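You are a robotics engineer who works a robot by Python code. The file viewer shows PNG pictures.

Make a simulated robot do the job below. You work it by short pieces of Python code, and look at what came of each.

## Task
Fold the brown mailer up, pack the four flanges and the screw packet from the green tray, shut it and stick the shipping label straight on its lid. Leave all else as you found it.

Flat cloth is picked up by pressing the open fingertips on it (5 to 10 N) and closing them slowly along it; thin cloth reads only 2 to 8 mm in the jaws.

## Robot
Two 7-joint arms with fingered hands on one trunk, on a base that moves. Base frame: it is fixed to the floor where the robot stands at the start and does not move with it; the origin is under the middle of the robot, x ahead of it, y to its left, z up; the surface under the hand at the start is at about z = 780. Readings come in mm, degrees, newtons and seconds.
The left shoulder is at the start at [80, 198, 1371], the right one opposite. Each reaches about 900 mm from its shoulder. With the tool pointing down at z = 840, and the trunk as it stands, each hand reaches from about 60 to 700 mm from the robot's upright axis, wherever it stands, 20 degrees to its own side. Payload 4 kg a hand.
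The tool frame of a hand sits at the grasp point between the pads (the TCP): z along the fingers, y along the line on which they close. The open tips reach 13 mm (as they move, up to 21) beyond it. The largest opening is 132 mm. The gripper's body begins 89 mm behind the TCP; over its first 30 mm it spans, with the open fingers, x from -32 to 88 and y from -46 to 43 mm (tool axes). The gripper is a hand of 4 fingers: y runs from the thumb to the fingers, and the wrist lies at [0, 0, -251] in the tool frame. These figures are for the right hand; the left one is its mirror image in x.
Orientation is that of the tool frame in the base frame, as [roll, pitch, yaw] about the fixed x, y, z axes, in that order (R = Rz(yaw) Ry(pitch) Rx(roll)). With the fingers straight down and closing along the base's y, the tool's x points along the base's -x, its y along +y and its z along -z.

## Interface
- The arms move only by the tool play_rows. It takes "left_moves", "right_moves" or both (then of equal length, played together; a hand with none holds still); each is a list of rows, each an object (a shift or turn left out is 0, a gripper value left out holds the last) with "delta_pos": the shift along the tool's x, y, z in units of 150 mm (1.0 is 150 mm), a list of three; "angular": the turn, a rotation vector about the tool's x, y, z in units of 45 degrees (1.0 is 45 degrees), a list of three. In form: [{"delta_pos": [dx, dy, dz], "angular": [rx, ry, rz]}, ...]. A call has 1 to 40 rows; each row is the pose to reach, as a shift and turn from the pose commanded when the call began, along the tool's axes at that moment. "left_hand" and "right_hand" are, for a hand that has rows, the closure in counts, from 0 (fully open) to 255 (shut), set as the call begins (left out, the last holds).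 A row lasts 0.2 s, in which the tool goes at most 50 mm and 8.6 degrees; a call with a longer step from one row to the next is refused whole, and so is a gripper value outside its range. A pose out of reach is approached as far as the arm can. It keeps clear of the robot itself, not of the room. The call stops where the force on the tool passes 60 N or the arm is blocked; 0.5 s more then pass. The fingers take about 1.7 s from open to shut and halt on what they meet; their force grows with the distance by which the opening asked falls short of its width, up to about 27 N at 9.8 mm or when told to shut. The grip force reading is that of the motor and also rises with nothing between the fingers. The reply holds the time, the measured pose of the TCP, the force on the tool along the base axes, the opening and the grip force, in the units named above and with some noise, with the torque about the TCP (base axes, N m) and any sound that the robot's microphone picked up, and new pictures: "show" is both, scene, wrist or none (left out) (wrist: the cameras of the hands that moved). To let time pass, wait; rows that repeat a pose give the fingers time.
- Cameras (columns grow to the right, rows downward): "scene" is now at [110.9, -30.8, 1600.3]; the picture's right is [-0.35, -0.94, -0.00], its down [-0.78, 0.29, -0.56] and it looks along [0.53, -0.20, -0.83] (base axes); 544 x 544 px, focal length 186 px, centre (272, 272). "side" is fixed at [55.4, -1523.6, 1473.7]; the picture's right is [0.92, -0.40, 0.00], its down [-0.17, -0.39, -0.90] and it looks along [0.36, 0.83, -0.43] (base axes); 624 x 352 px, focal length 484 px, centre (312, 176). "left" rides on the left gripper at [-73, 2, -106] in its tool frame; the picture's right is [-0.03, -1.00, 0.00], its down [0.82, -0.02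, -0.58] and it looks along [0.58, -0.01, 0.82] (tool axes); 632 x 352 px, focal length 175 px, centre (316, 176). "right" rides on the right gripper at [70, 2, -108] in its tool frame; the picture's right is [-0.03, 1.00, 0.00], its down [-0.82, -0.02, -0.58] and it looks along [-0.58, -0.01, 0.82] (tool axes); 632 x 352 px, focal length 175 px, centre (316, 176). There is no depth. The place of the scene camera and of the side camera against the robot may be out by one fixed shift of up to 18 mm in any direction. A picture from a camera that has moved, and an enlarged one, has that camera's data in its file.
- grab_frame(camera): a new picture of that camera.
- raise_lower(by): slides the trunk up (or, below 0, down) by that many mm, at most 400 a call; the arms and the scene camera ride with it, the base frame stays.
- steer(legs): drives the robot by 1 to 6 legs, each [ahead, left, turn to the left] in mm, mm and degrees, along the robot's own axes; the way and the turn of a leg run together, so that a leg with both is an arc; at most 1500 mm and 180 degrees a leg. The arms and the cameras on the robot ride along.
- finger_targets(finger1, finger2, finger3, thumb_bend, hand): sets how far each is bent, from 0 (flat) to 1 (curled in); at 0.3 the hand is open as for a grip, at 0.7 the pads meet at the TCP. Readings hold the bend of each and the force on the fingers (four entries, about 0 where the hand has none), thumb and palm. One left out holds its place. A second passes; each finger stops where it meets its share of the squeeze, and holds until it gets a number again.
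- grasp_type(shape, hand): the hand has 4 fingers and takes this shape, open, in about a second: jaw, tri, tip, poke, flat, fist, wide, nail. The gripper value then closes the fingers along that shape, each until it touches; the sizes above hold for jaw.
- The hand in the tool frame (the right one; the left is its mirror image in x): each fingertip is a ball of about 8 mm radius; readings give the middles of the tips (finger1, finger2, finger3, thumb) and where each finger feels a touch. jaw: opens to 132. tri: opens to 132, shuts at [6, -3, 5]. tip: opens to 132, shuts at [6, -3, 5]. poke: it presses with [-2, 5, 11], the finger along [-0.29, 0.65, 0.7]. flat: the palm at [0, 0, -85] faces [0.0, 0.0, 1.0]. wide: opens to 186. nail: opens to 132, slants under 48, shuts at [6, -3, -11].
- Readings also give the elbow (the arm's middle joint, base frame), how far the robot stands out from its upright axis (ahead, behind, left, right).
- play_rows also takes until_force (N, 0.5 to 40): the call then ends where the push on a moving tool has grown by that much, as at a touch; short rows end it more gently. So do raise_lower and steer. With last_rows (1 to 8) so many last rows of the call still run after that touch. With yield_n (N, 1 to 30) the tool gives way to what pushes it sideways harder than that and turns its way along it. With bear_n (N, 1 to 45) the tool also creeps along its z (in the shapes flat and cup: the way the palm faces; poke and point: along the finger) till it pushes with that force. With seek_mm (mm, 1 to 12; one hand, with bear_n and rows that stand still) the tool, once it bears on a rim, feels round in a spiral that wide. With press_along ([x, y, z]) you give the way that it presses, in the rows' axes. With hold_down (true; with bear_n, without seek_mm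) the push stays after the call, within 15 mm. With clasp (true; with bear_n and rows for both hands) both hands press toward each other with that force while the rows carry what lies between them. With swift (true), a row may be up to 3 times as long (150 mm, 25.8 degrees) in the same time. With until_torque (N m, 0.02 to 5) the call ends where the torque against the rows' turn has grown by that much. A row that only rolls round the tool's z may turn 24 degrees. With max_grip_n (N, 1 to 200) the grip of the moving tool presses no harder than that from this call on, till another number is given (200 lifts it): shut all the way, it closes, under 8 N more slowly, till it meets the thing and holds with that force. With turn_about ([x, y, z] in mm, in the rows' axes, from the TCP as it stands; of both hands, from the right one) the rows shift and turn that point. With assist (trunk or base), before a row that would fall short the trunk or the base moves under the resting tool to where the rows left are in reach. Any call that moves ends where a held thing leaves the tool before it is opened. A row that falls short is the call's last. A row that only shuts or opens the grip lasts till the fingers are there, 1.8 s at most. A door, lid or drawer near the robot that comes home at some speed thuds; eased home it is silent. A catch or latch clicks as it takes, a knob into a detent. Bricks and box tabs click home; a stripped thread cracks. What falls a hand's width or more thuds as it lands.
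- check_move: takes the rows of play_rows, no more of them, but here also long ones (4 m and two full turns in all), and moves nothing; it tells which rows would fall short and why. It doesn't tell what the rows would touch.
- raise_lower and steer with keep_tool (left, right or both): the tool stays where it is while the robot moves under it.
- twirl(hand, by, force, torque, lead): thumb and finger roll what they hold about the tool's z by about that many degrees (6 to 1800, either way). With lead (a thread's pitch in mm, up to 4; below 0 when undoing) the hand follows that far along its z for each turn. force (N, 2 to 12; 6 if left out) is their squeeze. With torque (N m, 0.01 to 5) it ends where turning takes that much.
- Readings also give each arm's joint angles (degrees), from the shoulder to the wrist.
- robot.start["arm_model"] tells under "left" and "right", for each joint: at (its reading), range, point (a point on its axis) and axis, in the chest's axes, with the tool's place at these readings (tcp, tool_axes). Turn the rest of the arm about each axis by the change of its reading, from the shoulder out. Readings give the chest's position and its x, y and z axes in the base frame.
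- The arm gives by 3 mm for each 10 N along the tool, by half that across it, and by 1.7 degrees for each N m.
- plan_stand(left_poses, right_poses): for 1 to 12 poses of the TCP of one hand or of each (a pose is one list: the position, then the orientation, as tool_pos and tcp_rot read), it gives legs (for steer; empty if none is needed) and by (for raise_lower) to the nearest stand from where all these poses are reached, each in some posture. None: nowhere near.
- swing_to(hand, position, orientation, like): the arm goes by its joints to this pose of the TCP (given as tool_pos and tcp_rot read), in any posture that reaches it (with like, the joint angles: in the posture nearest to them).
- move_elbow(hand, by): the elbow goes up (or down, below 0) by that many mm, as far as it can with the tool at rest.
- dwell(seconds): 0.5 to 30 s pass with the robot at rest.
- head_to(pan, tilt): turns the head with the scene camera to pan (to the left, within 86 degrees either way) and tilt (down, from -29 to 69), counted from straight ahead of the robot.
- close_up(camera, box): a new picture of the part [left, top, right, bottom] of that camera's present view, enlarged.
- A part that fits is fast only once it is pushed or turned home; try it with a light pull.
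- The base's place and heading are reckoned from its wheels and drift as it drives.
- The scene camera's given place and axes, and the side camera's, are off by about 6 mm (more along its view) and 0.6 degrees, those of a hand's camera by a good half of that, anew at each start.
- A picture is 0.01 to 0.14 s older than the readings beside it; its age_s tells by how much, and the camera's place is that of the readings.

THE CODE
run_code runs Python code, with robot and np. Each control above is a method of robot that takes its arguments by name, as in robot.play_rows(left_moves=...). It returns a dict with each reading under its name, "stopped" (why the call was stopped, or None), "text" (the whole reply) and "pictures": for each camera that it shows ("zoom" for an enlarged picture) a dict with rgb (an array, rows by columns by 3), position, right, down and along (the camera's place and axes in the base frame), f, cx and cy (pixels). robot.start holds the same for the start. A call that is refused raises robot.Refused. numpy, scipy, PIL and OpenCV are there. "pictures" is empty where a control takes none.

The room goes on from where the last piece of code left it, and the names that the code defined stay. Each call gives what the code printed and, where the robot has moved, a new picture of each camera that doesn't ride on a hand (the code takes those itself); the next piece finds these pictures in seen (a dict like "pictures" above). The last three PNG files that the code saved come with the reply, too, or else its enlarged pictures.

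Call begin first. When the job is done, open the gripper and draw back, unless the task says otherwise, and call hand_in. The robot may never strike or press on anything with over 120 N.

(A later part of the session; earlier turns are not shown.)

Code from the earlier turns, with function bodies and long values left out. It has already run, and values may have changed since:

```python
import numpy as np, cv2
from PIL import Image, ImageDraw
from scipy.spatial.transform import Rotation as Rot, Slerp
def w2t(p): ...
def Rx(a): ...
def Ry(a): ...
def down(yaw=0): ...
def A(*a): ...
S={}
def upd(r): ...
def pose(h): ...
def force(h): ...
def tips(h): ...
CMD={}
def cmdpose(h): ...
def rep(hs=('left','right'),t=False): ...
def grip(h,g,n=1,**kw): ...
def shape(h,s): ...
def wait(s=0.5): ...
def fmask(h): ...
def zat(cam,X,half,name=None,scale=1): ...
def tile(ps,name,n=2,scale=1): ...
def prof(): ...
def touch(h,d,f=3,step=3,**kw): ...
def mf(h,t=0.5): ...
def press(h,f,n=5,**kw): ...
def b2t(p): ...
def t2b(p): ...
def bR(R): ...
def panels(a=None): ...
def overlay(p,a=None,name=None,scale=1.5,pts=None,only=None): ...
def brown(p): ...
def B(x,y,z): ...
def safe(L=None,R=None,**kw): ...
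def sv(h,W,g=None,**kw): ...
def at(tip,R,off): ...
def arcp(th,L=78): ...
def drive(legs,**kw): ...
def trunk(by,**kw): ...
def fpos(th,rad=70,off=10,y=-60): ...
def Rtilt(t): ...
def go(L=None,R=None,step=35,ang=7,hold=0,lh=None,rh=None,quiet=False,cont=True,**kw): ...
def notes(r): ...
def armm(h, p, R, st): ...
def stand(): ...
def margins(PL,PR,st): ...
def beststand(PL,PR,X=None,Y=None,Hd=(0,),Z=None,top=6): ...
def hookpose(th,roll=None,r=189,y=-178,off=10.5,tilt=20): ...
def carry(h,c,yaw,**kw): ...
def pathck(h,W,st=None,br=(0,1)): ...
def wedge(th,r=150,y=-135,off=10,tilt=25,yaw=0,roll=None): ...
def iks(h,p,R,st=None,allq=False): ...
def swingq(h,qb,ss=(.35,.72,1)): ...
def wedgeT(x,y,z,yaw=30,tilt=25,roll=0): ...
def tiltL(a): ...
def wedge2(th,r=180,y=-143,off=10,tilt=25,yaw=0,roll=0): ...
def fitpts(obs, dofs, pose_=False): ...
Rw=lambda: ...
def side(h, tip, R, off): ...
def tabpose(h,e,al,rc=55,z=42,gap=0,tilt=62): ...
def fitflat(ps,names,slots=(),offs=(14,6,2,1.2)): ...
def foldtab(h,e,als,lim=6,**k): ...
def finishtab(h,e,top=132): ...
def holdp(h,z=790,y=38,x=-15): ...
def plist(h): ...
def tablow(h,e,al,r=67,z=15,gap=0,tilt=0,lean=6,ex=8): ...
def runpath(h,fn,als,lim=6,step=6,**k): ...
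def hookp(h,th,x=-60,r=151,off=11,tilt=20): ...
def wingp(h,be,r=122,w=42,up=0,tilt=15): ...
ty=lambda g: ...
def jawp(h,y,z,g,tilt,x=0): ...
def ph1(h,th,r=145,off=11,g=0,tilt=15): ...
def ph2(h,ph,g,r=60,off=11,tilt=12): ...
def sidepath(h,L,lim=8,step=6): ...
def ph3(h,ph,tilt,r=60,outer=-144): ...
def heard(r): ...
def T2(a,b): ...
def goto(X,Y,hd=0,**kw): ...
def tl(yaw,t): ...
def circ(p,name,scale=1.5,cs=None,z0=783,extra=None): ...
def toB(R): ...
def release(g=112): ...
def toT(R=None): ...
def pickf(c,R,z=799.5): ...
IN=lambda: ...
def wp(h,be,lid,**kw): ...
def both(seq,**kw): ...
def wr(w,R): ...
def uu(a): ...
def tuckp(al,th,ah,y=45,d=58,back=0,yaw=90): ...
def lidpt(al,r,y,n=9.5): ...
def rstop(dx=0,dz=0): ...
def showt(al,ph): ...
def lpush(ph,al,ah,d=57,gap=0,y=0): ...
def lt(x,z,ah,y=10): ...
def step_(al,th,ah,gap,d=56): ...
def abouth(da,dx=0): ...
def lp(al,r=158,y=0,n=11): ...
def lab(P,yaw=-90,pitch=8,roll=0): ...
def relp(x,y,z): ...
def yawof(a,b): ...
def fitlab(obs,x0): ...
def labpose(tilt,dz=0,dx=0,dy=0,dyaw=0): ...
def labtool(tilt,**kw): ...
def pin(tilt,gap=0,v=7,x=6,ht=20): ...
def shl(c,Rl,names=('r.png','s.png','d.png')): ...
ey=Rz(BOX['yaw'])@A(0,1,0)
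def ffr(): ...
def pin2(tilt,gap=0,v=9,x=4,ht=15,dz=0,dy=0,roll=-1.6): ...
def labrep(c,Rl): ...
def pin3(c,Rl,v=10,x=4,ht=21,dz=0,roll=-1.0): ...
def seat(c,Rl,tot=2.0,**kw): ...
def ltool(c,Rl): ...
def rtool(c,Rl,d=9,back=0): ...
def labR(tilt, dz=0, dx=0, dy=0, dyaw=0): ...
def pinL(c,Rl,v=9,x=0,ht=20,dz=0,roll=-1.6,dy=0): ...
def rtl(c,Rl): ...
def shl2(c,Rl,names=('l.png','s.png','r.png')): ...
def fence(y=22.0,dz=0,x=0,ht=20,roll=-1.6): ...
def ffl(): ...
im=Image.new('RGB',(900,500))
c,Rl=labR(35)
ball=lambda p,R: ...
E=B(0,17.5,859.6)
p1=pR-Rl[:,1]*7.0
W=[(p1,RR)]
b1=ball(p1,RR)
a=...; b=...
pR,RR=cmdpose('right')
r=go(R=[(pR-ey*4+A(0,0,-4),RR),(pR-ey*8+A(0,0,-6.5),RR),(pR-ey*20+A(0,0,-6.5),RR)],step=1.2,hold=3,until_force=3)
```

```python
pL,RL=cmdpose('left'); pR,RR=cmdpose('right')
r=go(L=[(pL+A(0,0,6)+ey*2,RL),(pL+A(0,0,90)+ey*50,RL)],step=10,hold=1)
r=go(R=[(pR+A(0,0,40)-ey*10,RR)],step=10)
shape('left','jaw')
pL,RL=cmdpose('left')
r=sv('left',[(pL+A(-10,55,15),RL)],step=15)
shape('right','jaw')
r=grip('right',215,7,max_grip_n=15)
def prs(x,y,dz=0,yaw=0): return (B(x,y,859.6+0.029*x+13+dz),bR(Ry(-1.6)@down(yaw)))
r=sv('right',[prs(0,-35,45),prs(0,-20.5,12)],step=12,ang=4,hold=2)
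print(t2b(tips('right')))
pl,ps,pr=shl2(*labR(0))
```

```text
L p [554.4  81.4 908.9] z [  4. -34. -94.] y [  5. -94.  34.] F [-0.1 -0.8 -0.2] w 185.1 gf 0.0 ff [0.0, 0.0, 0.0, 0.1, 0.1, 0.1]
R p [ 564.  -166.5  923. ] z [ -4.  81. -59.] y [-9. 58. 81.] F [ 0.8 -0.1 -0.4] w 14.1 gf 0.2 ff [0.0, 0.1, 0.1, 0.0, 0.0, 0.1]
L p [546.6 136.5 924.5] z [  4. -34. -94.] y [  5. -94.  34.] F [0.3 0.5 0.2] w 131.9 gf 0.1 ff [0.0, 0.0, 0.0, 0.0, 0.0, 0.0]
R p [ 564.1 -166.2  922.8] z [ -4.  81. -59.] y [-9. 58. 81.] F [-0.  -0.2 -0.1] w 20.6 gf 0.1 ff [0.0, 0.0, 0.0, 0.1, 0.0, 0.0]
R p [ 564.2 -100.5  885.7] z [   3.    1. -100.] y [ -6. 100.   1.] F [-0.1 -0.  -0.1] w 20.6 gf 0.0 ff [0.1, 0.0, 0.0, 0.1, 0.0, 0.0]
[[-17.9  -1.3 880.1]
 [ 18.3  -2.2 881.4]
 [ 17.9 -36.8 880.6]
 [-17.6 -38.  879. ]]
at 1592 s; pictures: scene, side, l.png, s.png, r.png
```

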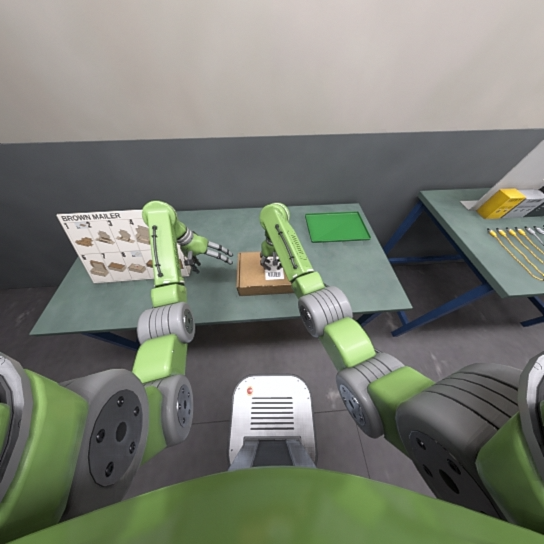

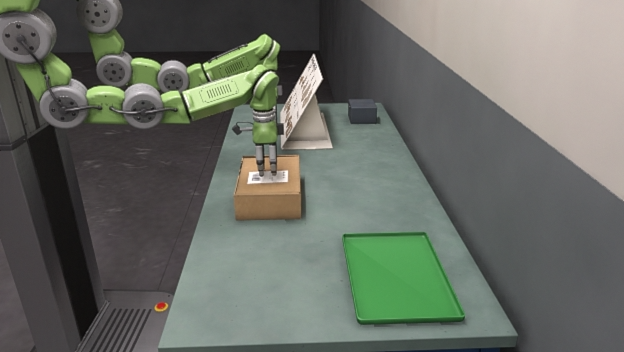

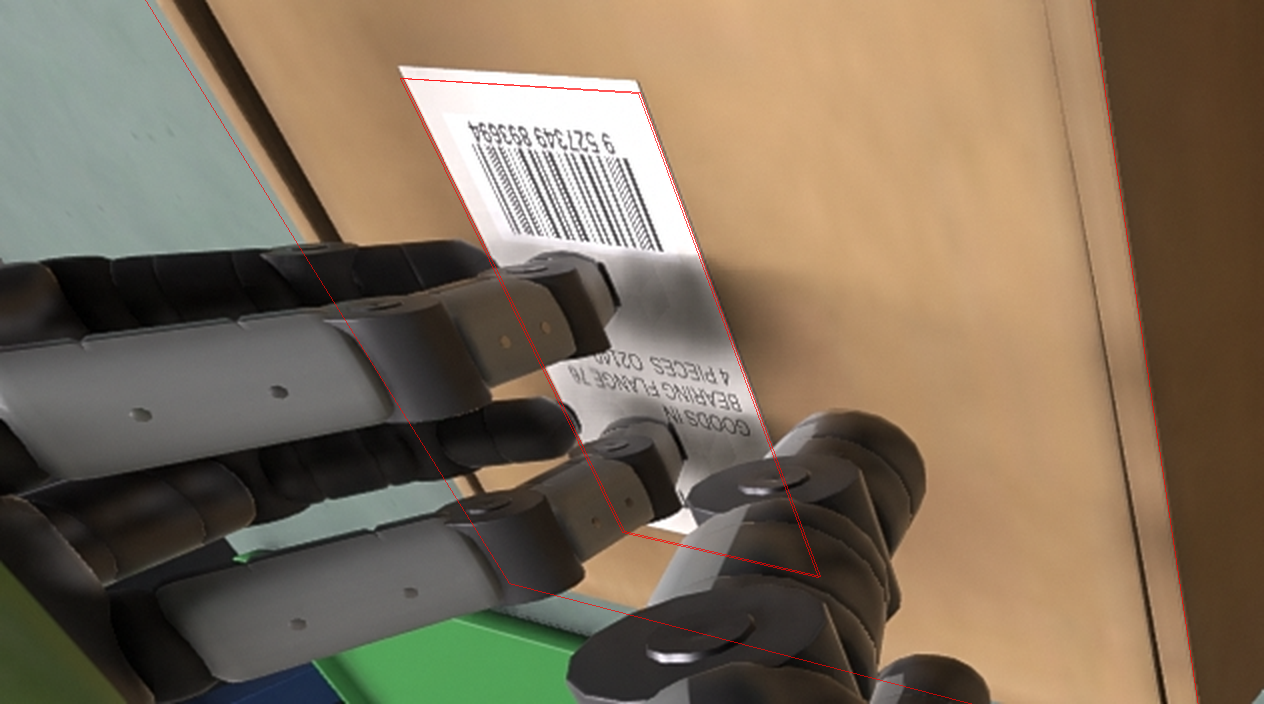

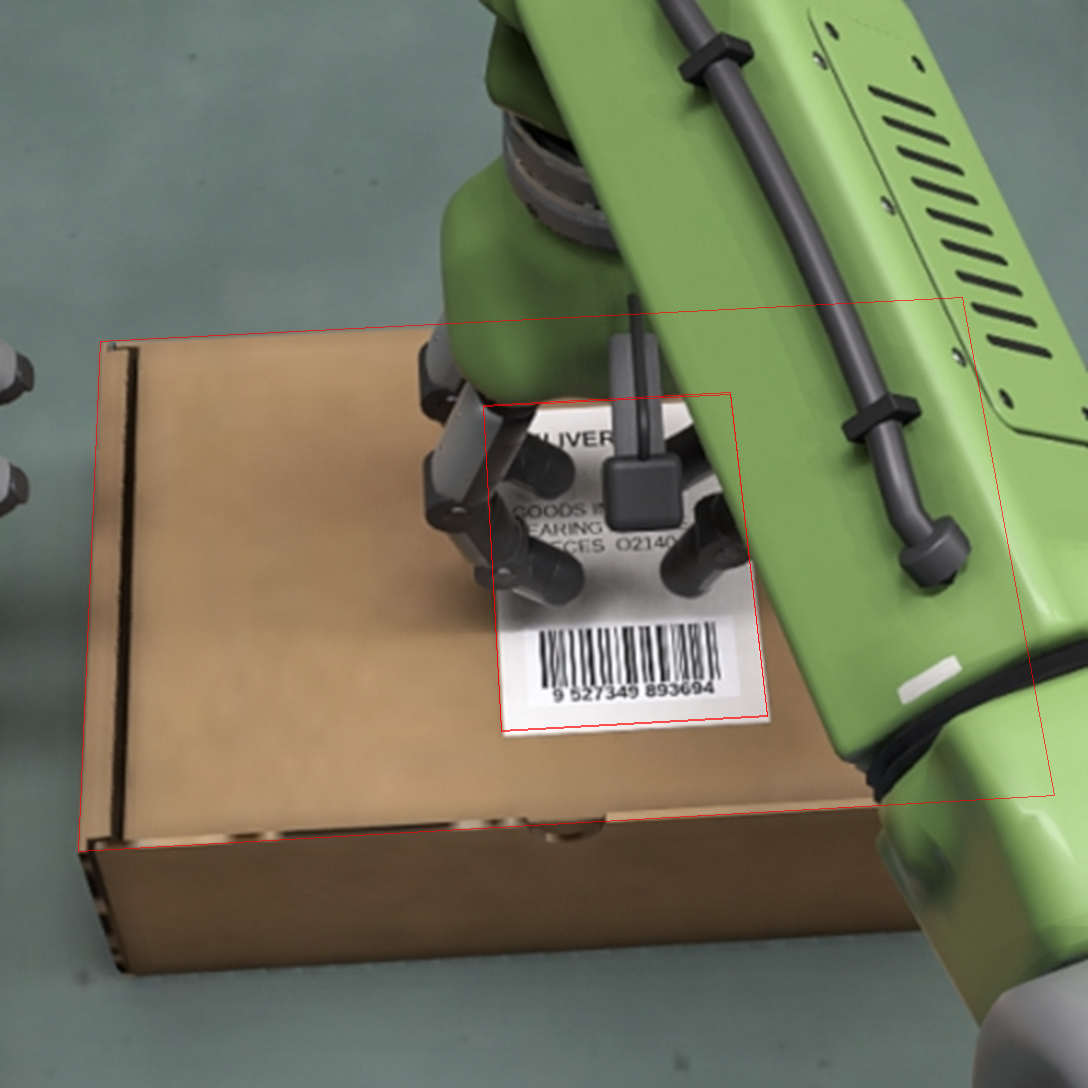

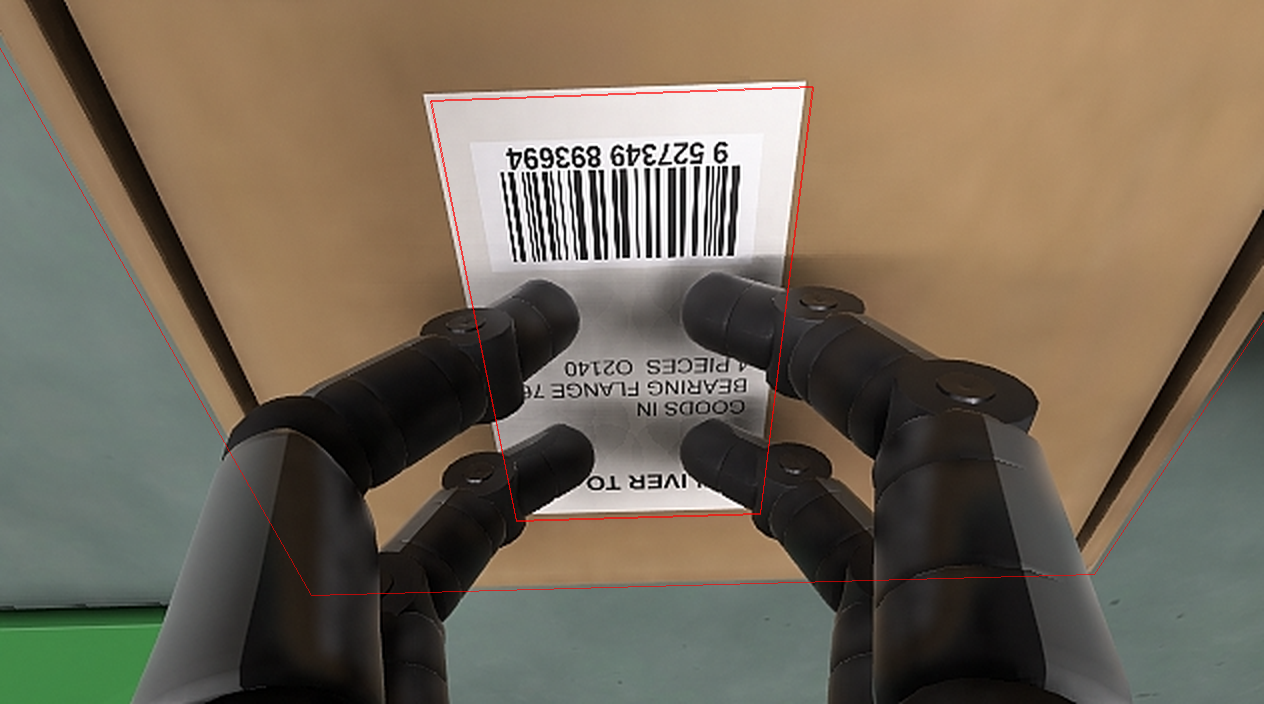

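```python
def stepdown(x,y,fmax,dzs,yaw=0,hold=3):
    for dz in dzs:
        r=go(R=[prs(x,y,dz,yaw)],step=2,hold=hold,quiet=True)
        f=w2t(S['right_mean force']); print(dz,'z',pose('right')[0][2].round(1),'F',f.round(1),S['right_finger forces'],heard(r))
        if f[2]>fmax: break
    return dz
r=go(R=[prs(0,-21.5,3)],step=3,hold=2,until_force=3)
DZ=stepdown(0,-21.5,9,np.arange(1,-8.1,-1))
wait(1.5); rep('right')
pl,ps,pr=shl2(*labR(0))
```

```text
R p [ 563.7 -102.1  875.6] z [   3.    1. -100.] y [ -6. 100.   1.] F [-0.8 -0.4  0. ] w 20.6 gf 0.2 ff [0.0, 0.0, 0.1, 0.0, 0.0, 0.0]
1.0 z 874.7 F [-0.1  0.1  1.5] [0.6, 0.3, 0.3, 0.0, 0.0, 0.1] []
0.0 z 872.9 F [-0.3  1.4  3.7] [2.2, 1.3, 0.0, 0.1, 0.1, 0.0] []
-1.0 z 872.8 F [-1.6  0.9  5.4] [2.6, 1.6, 0.6, 0.0, 0.9, 0.0] []
-2.0 z 873.2 F [-1.8  0.7  7.5] [5.3, 0.0, 2.7, 0.1, 0.1, 0.1] []
-3.0 z 872.9 F [-2.5  1.3  8.8] [4.7, 0.9, 2.5, 0.0, 0.1, 0.0] []
-4.0 z 873.2 F [-3.   0.6 10.4] [2.1, 1.3, 1.5, 0.0, 6.0, 0.0] []
R p [ 564.5 -104.3  873.3] z [   3.    0. -100.] y [ -6. 100.   0.] F [-3.5  0.5 11.8] w 20.3 gf 0.0 ff [6.0, 0.1, 3.5, 0.0, 1.3, 0.1]
at 1601 s; pictures: scene, side, l.png, s.png, r.png
```

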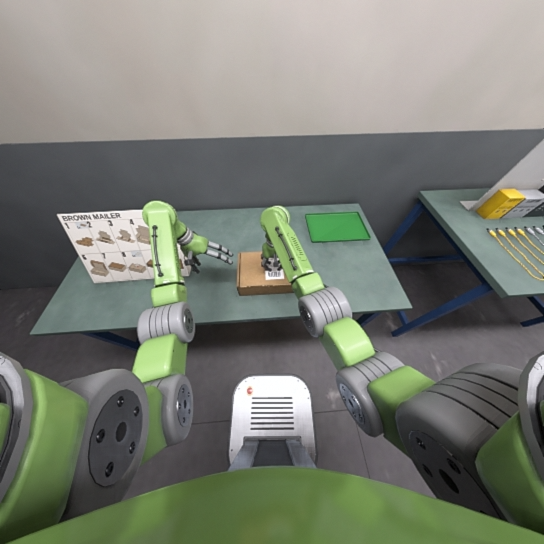

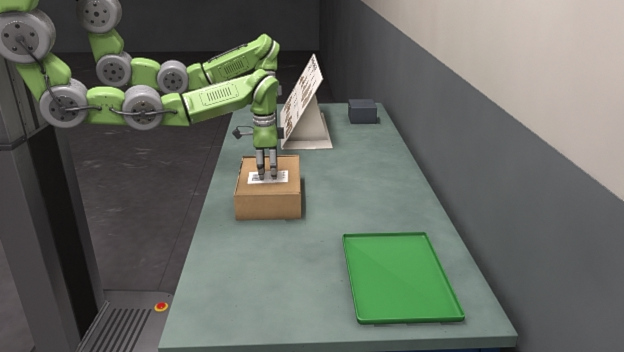

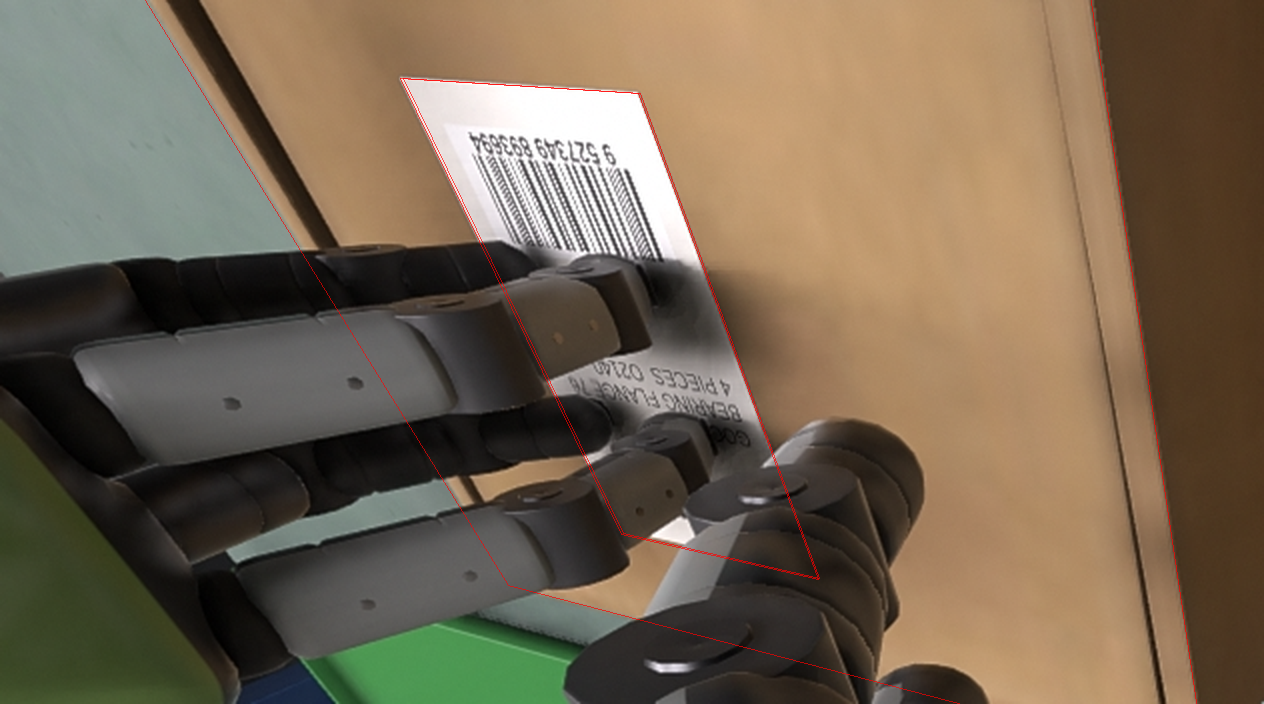

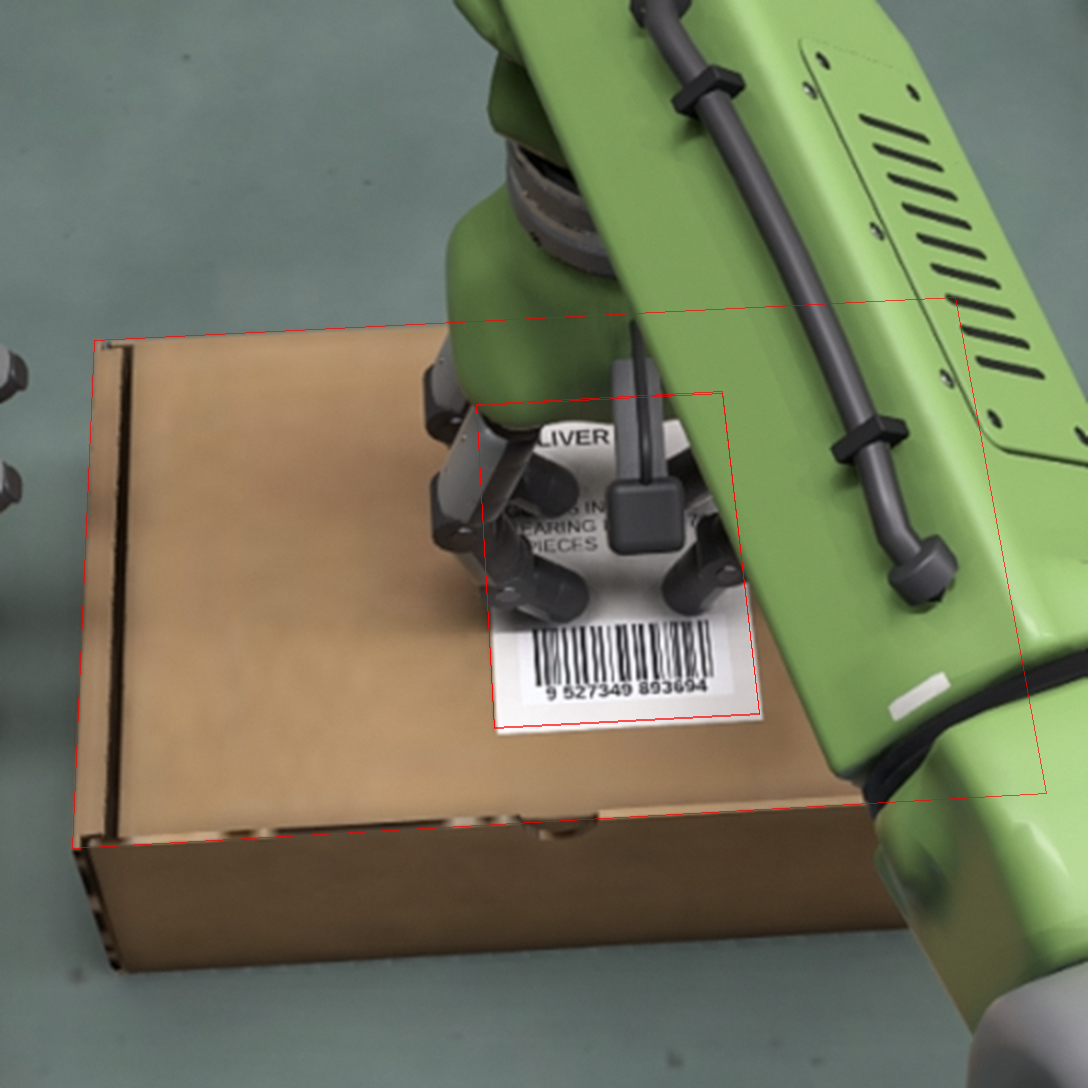

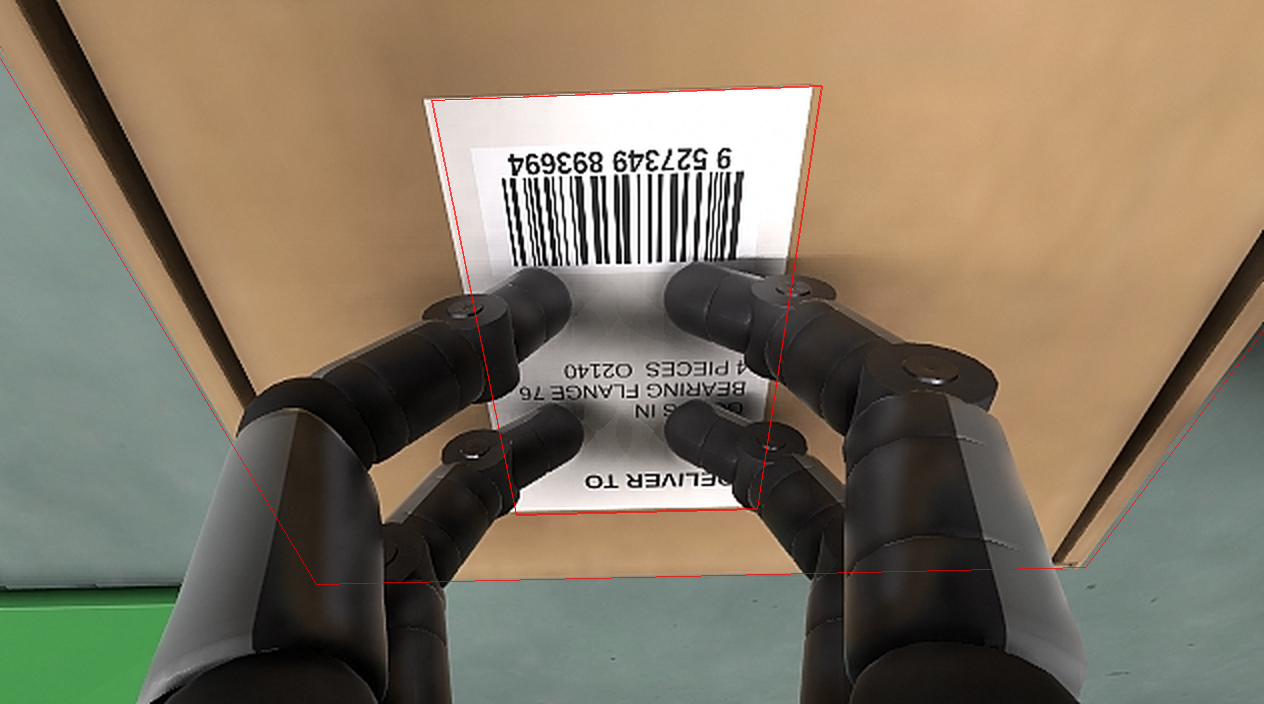

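```python
def dab(x,y,f=15):
    go(R=[prs(x,y,7),prs(x,y,2)],step=8,hold=1,quiet=True)
    r=upd(robot.play_rows(right_moves=[{}]*10,bear_n=f)); notes(r); CMD['right']=None
    print((x,y),'z',pose('right')[0][2].round(1),'F',force('right').round(1),S['right_finger forces'],heard(r))
    p,R=pose('right'); go(R=[(p+A(0,0,8),R)],step=4,quiet=True)
r=go(R=[prs(0,-21.5,8)],step=4,hold=1)
r=grip('right',178,4)
for x in (28,-30): dab(x,-21.5)
r=grip('right',245,5)
for x in (-28,0,26): dab(x,-21.5)
r=go(R=[prs(0,-21.5,40)],step=10,hold=1)
pl,ps,pr=shl2(*labR(0))
```

```text
R p [ 563.9 -105.1  880.2] z [   3.   -0. -100.] y [ -6. 100.  -0.] F [-1.3 -0.4  0. ] w 20.2 gf 0.0 ff [0.0, 0.0, 0.0, 0.0, 0.0, 0.1]
R p [ 563.9 -105.   880.3] z [   3.   -0. -100.] y [ -6. 100.  -0.] F [0.8 0.2 0. ] w 38.7 gf 0.1 ff [0.1, 0.0, 0.0, 0.0, 0.0, 0.1]
(28, -21.5) z 874.3 F [-4.3 -2.  14.7] [5.6, 4.5, 3.4, 0.0, 1.6, 0.0] []
(-30, -21.5) z 872.2 F [-1.9 -1.5 14.6] [5.9, 2.2, 6.8, 0.0, 0.0, 0.0] []
R p [ 534.2 -104.4  875.9] z [   2.    0. -100.] y [ -6. 100.  -0.] F [0.6 0.9 0.4] w 5.5 gf 0.0 ff [0.1, 0.0, 0.1, 0.1, 0.0, 0.0]
(-28, -21.5) z 871.3 F [-1.8 -1.7 13.8] [3.7, 2.1, 2.3, 0.0, 6.4, 0.1] []
(0, -21.5) z 871.0 F [-2.4 -4.1 14.3] [0.0, 0.0, 5.3, 0.1, 10.5, 0.0] []
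(26, -21.5) z 873.6 F [-3.7 -2.4 15.7] [4.6, 1.7, 2.9, 0.0, 6.5, 0.0] []
R p [ 562.4 -102.8  911.6] z [   3.   -0. -100.] y [ -5. 100.  -0.] F [0.4 0.3 0.1] w 5.1 gf 0.0 ff [0.0, 0.1, 0.1, 0.0, 0.0, 0.0]
at 1634 s; pictures: scene, side, l.png, s.png, r.png
```

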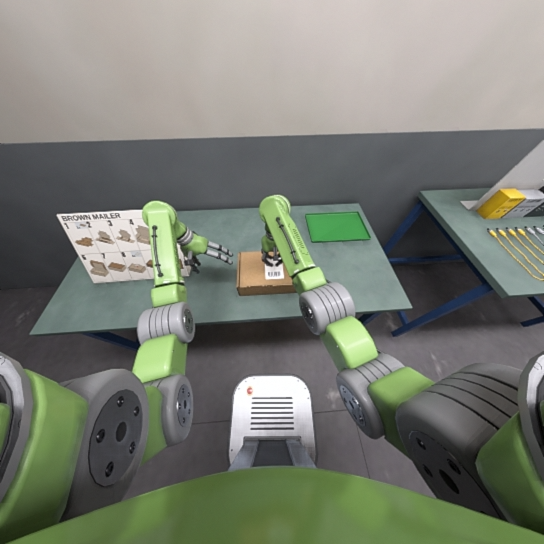

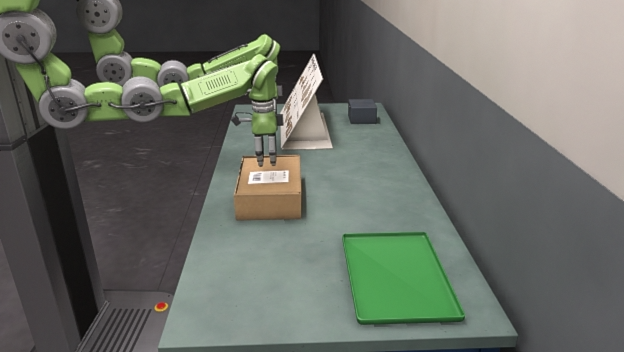

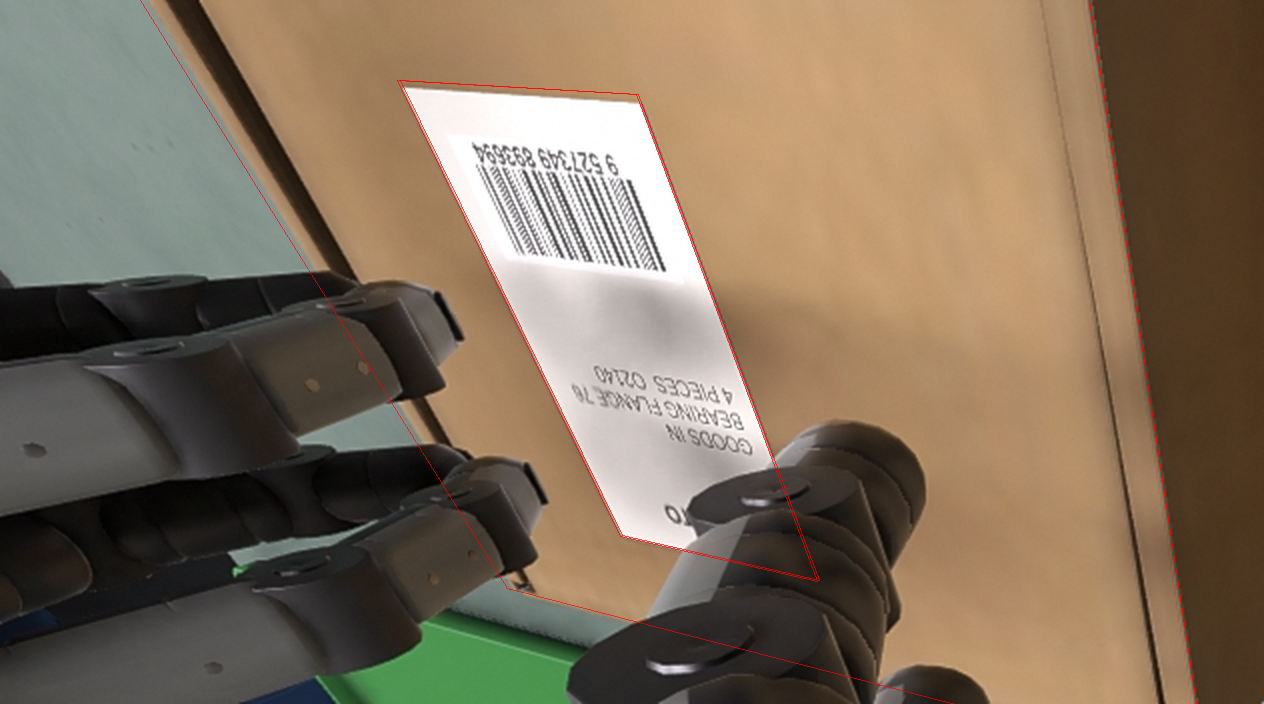

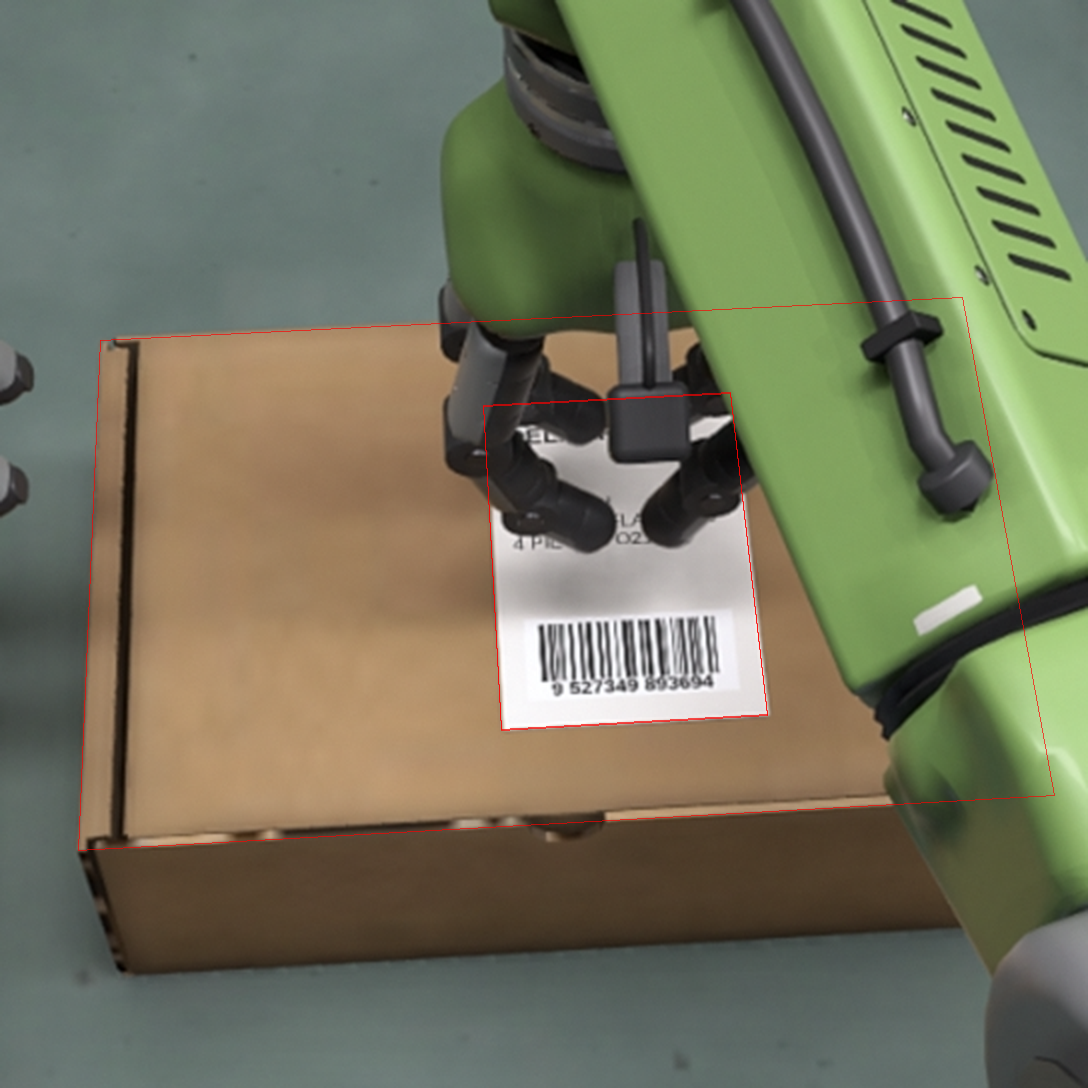

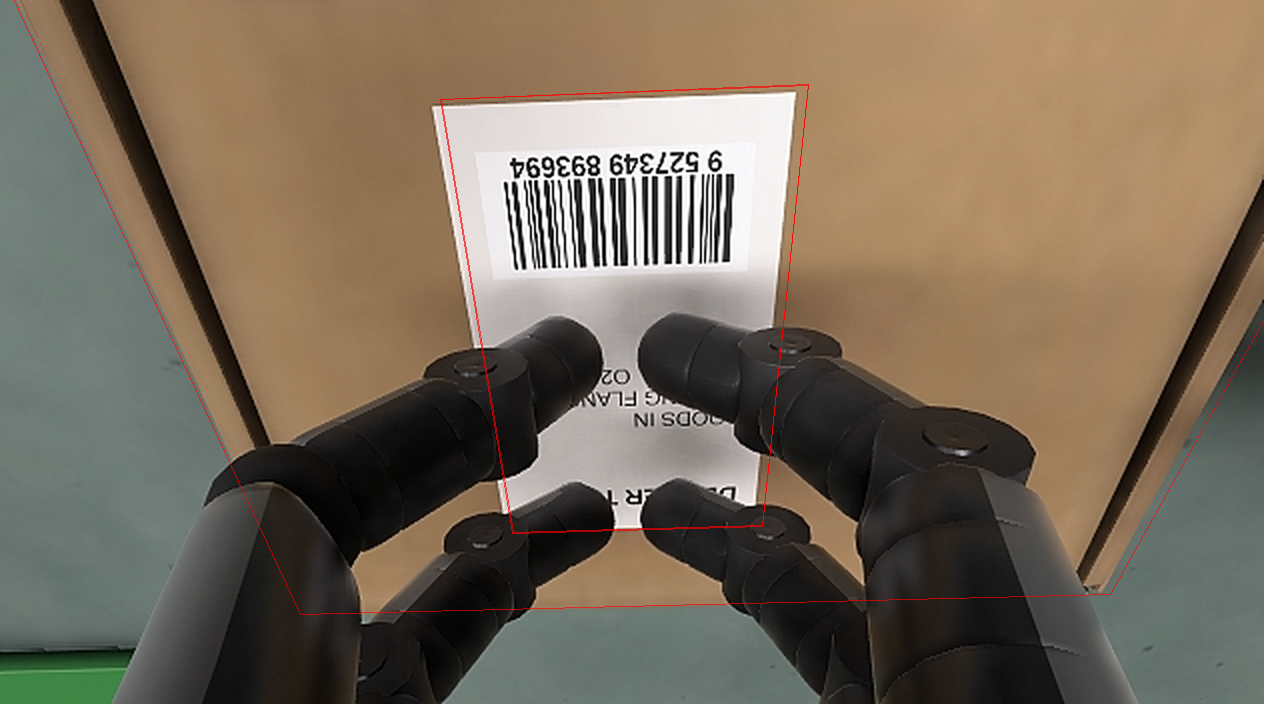

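```python
r=grip('right',0,6,max_grip_n=200)
r=sv('right',[(B(0,-70,940),bR(Rx(8)@down(0))),(B(10,-165,935),bR(Rx(28)@down(0)))],step=20,hold=1)
shape('left','wide')
r=sv('left',[fence(y=10,dz=50),fence(y=-25,dz=20),fence(y=-25,dz=3)],step=12,hold=2,until_force=3)
def snap():
    p=zat('right',B(-20,-30,860),110); q=zat('scene',B(0,0,865),160); return p,q
a0,b0=snap()
r=upd(robot.play_rows(left_moves=[{}]*8,bear_n=5,press_along=list(pose('left')[1].T@A(0,0,-1)))); CMD['left']=None; rep('left'); print(t2b(tips('left'))[:2])
pL,RL=pose('left')
dl=RL.T@(ey*7.0)/150
rows=[{'delta_pos':list(dl*min(1,(i+1)/7))} for i in range(10)]
r=upd(robot.play_rows(left_moves=rows,bear_n=5,press_along=list(RL.T@A(0,0,-1)))); notes(r); CMD['left']=None; rep('left'); print(t2b(tips('left'))[:2], w2t(S['left_mean force']))
a1,b1=snap()
def cmp(p,q,name,s=2):
    g=lambda p: np.array(Image.fromarray(p['rgb']).convert('L'))
    im=np.dstack([g(p),g(q),g(q)]); Image.fromarray(im).resize((im.shape[1]*s,im.shape[0]*s),Image.LANCZOS).save(name)
cmp(a0,a1,'a.png'); cmp(b0,b1,'b.png')
```

```text
R p [ 562.7 -103.   911.7] z [   2.   -0. -100.] y [ -6. 100.  -0.] F [-0.1 -0.3  0. ] w 129.5 gf 0.2 ff [0.0, 0.0, 0.0, 0.1, 0.1, 0.0]
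R p [ 580.9 -245.1  935.7] z [ -3.  47. -88.] y [-5. 88. 47.] F [ 0.5 -0.1  0.8] w 129.5 gf 0.1 ff [0.0, 0.1, 0.0, 0.1, 0.0, 0.0]
L p [558.3 -16.1 824.1] z [  5. -34. -94.] y [  4. -94.  34.] F [-0.4  0.6  0.7] w 185.6 gf 0.1 ff [0.0, 0.0, 0.0, 0.0, 0.1, 0.0]
L p [558.2 -14.5 819.1] z [  5. -34. -94.] y [  4. -94.  34.] F [-0.3  1.9  3.2] w 185.7 gf 0.1 ff [0.5, 0.9, 0.6, 0.0, 1.7, 0.0]
[[-20.6 -25.1 865.9]
 [ 15.2 -23.7 866.3]]
L p [559.1 -10.2 817.8] z [  5. -35. -93.] y [  4. -93.  35.] F [-0.5 -2.4  6. ] w 185.5 gf 0.1 ff [3.4, 2.7, 0.0, 0.1, 0.0, 0.0]
[[-20.4 -19.1 865. ]
 [ 16.2 -18.8 866.3]] [-1.3 -3.   4.7]
at 1653 s; pictures: scene, side, a.png, b.png
```

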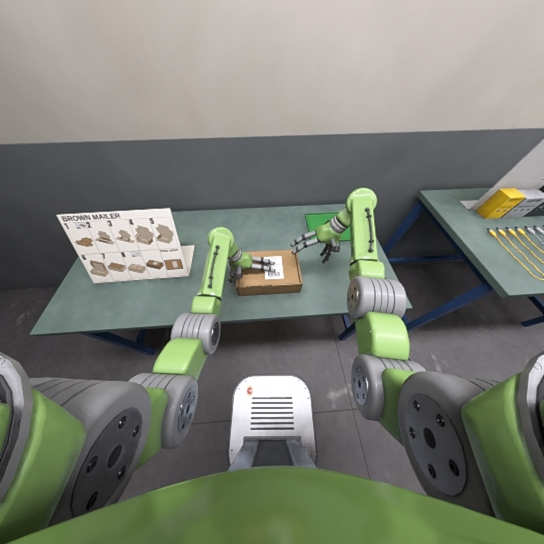

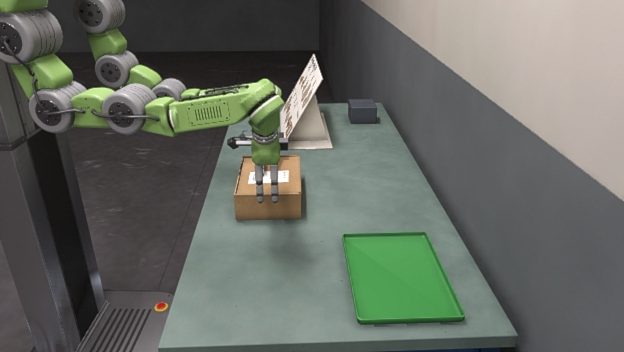

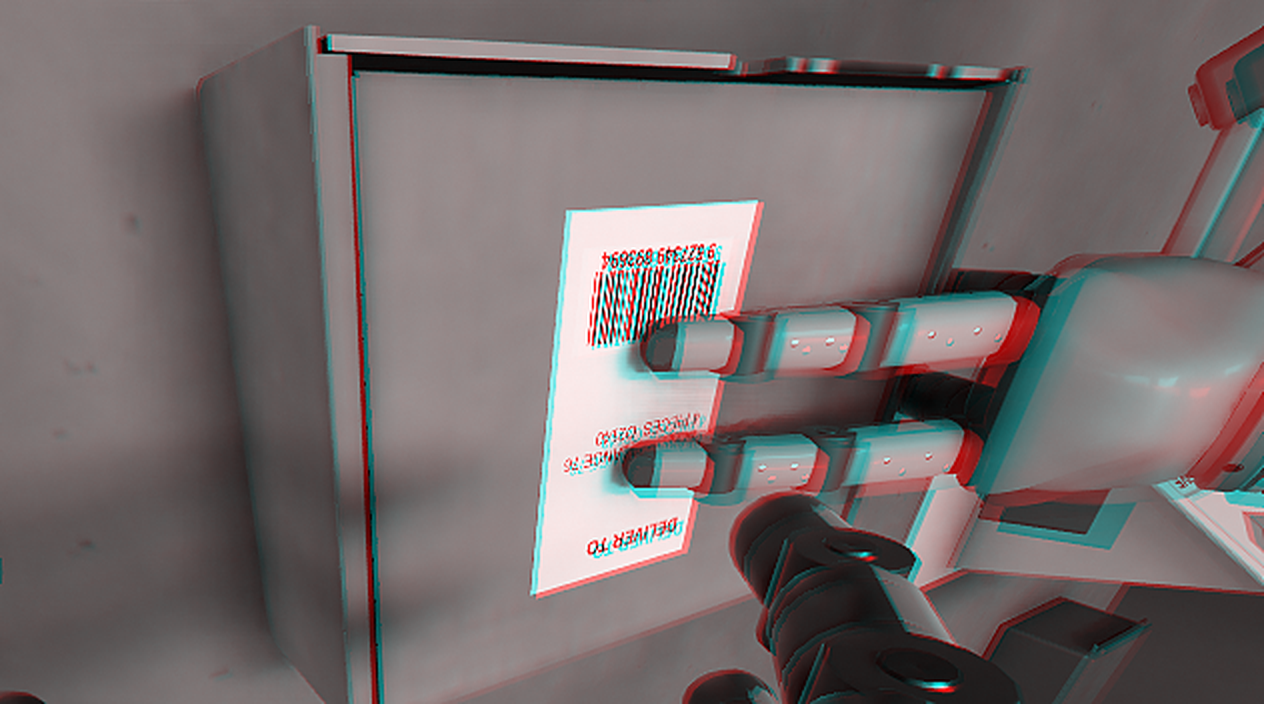

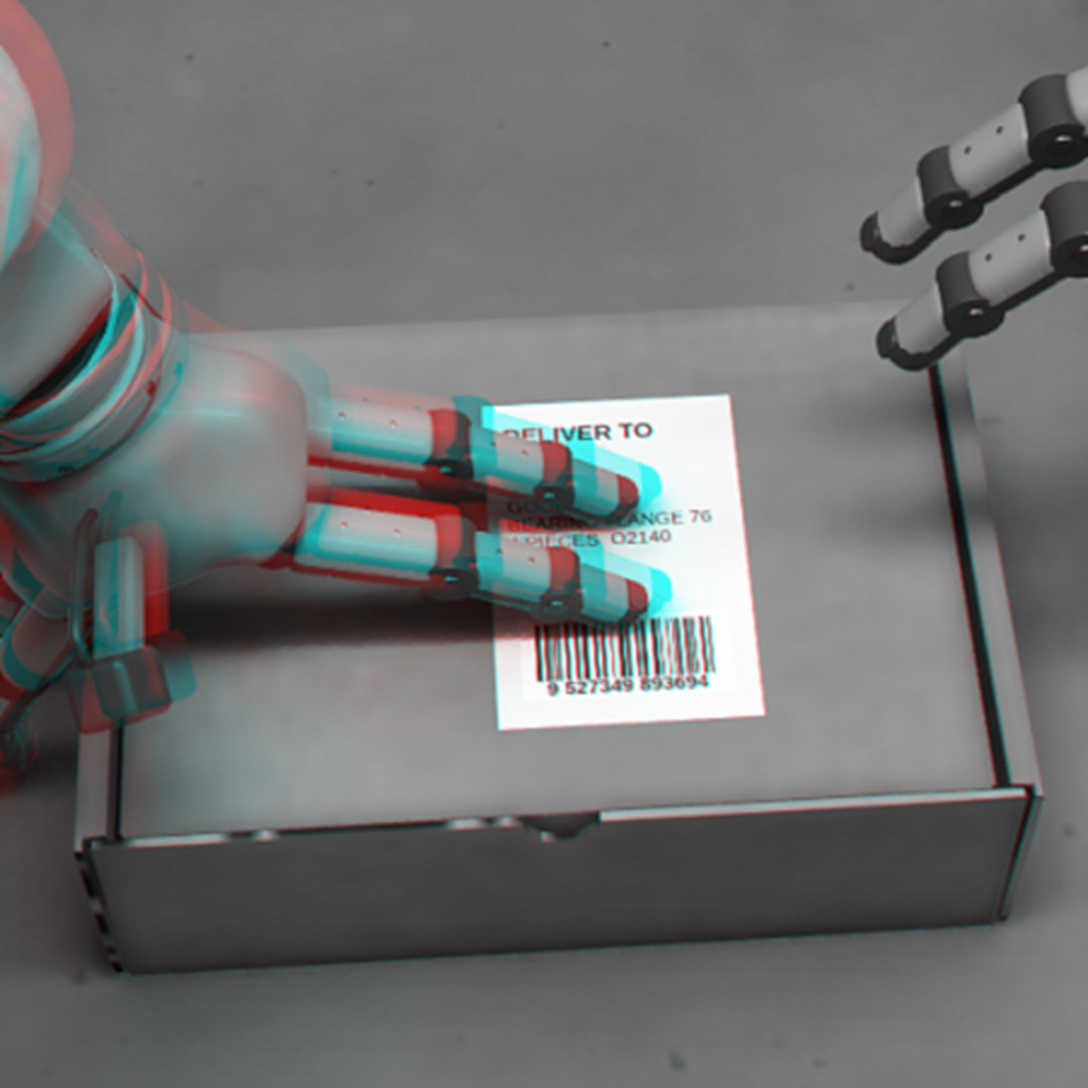

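```python
for k in range(2):
    pL,RL=pose('left'); dl=RL.T@(ey*(9.0 if k==0 else 16))/150
    rows=[{'delta_pos':list(dl*min(1,(i+1)/8))} for i in range(11)]
    r=upd(robot.play_rows(left_moves=rows,bear_n=5,press_along=list(RL.T@A(0,0,-1)))); notes(r); CMD['left']=None; rep('left'); print(t2b(tips('left'))[:2], w2t(S['left_mean force']))
    a2,b2=snap()
    g=lambda p: np.array(Image.fromarray(p['rgb']).convert('L')).astype('f4')
    sh=cv2.phaseCorrelate(g(b0)[320:380,235:400].copy(),g(b2)[320:380,235:400].copy()); print('label shift px',sh)
    if abs(sh[0][0])>3: break
pL,RL=pose('left')
r=go(L=[(pL+A(0,0,8),RL),(pL+A(0,0,90)+ey*60,RL)],step=10,hold=1)
a2,b2=snap(); cmp(b0,b2,'b.png')
```

```text
L p [557.2   0.4 817.5] z [  5. -35. -94.] y [  4. -94.  35.] F [ 0.1 -1.5  2.8] w 185.7 gf 0.0 ff [1.7, 2.0, 0.0, 0.1, 0.1, 0.1]
[[-20.8 -10.  865.6]
 [ 15.5  -9.9 866. ]] [ 0.2 -2.7  5.1]
label shift px ((-0.3832223061919535, -0.16670486695802822), 0.8904540846965932)
L p [558.4  15.1 817.3] z [  5. -35. -93.] y [  4. -93.  35.] F [ 0.5 -2.3  6.1] w 185.6 gf 0.1 ff [2.9, 2.4, 0.0, 0.1, 0.1, 0.0]
[[-19.7   6.5 864.7]
 [ 16.6   6.1 865.4]] [ 0.2 -2.8  4.7]
label shift px ((-0.5946928754450624, -0.3157003763466548), 0.854289108382331)
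L p [553.7  77.  905.9] z [  5. -34. -94.] y [  4. -94.  34.] F [0.  0.2 0.1] w 185.9 gf 0.1 ff [0.1, 0.0, 0.0, 0.0, 0.0, 0.0]
at 1661 s; pictures: scene, side, b.png
```

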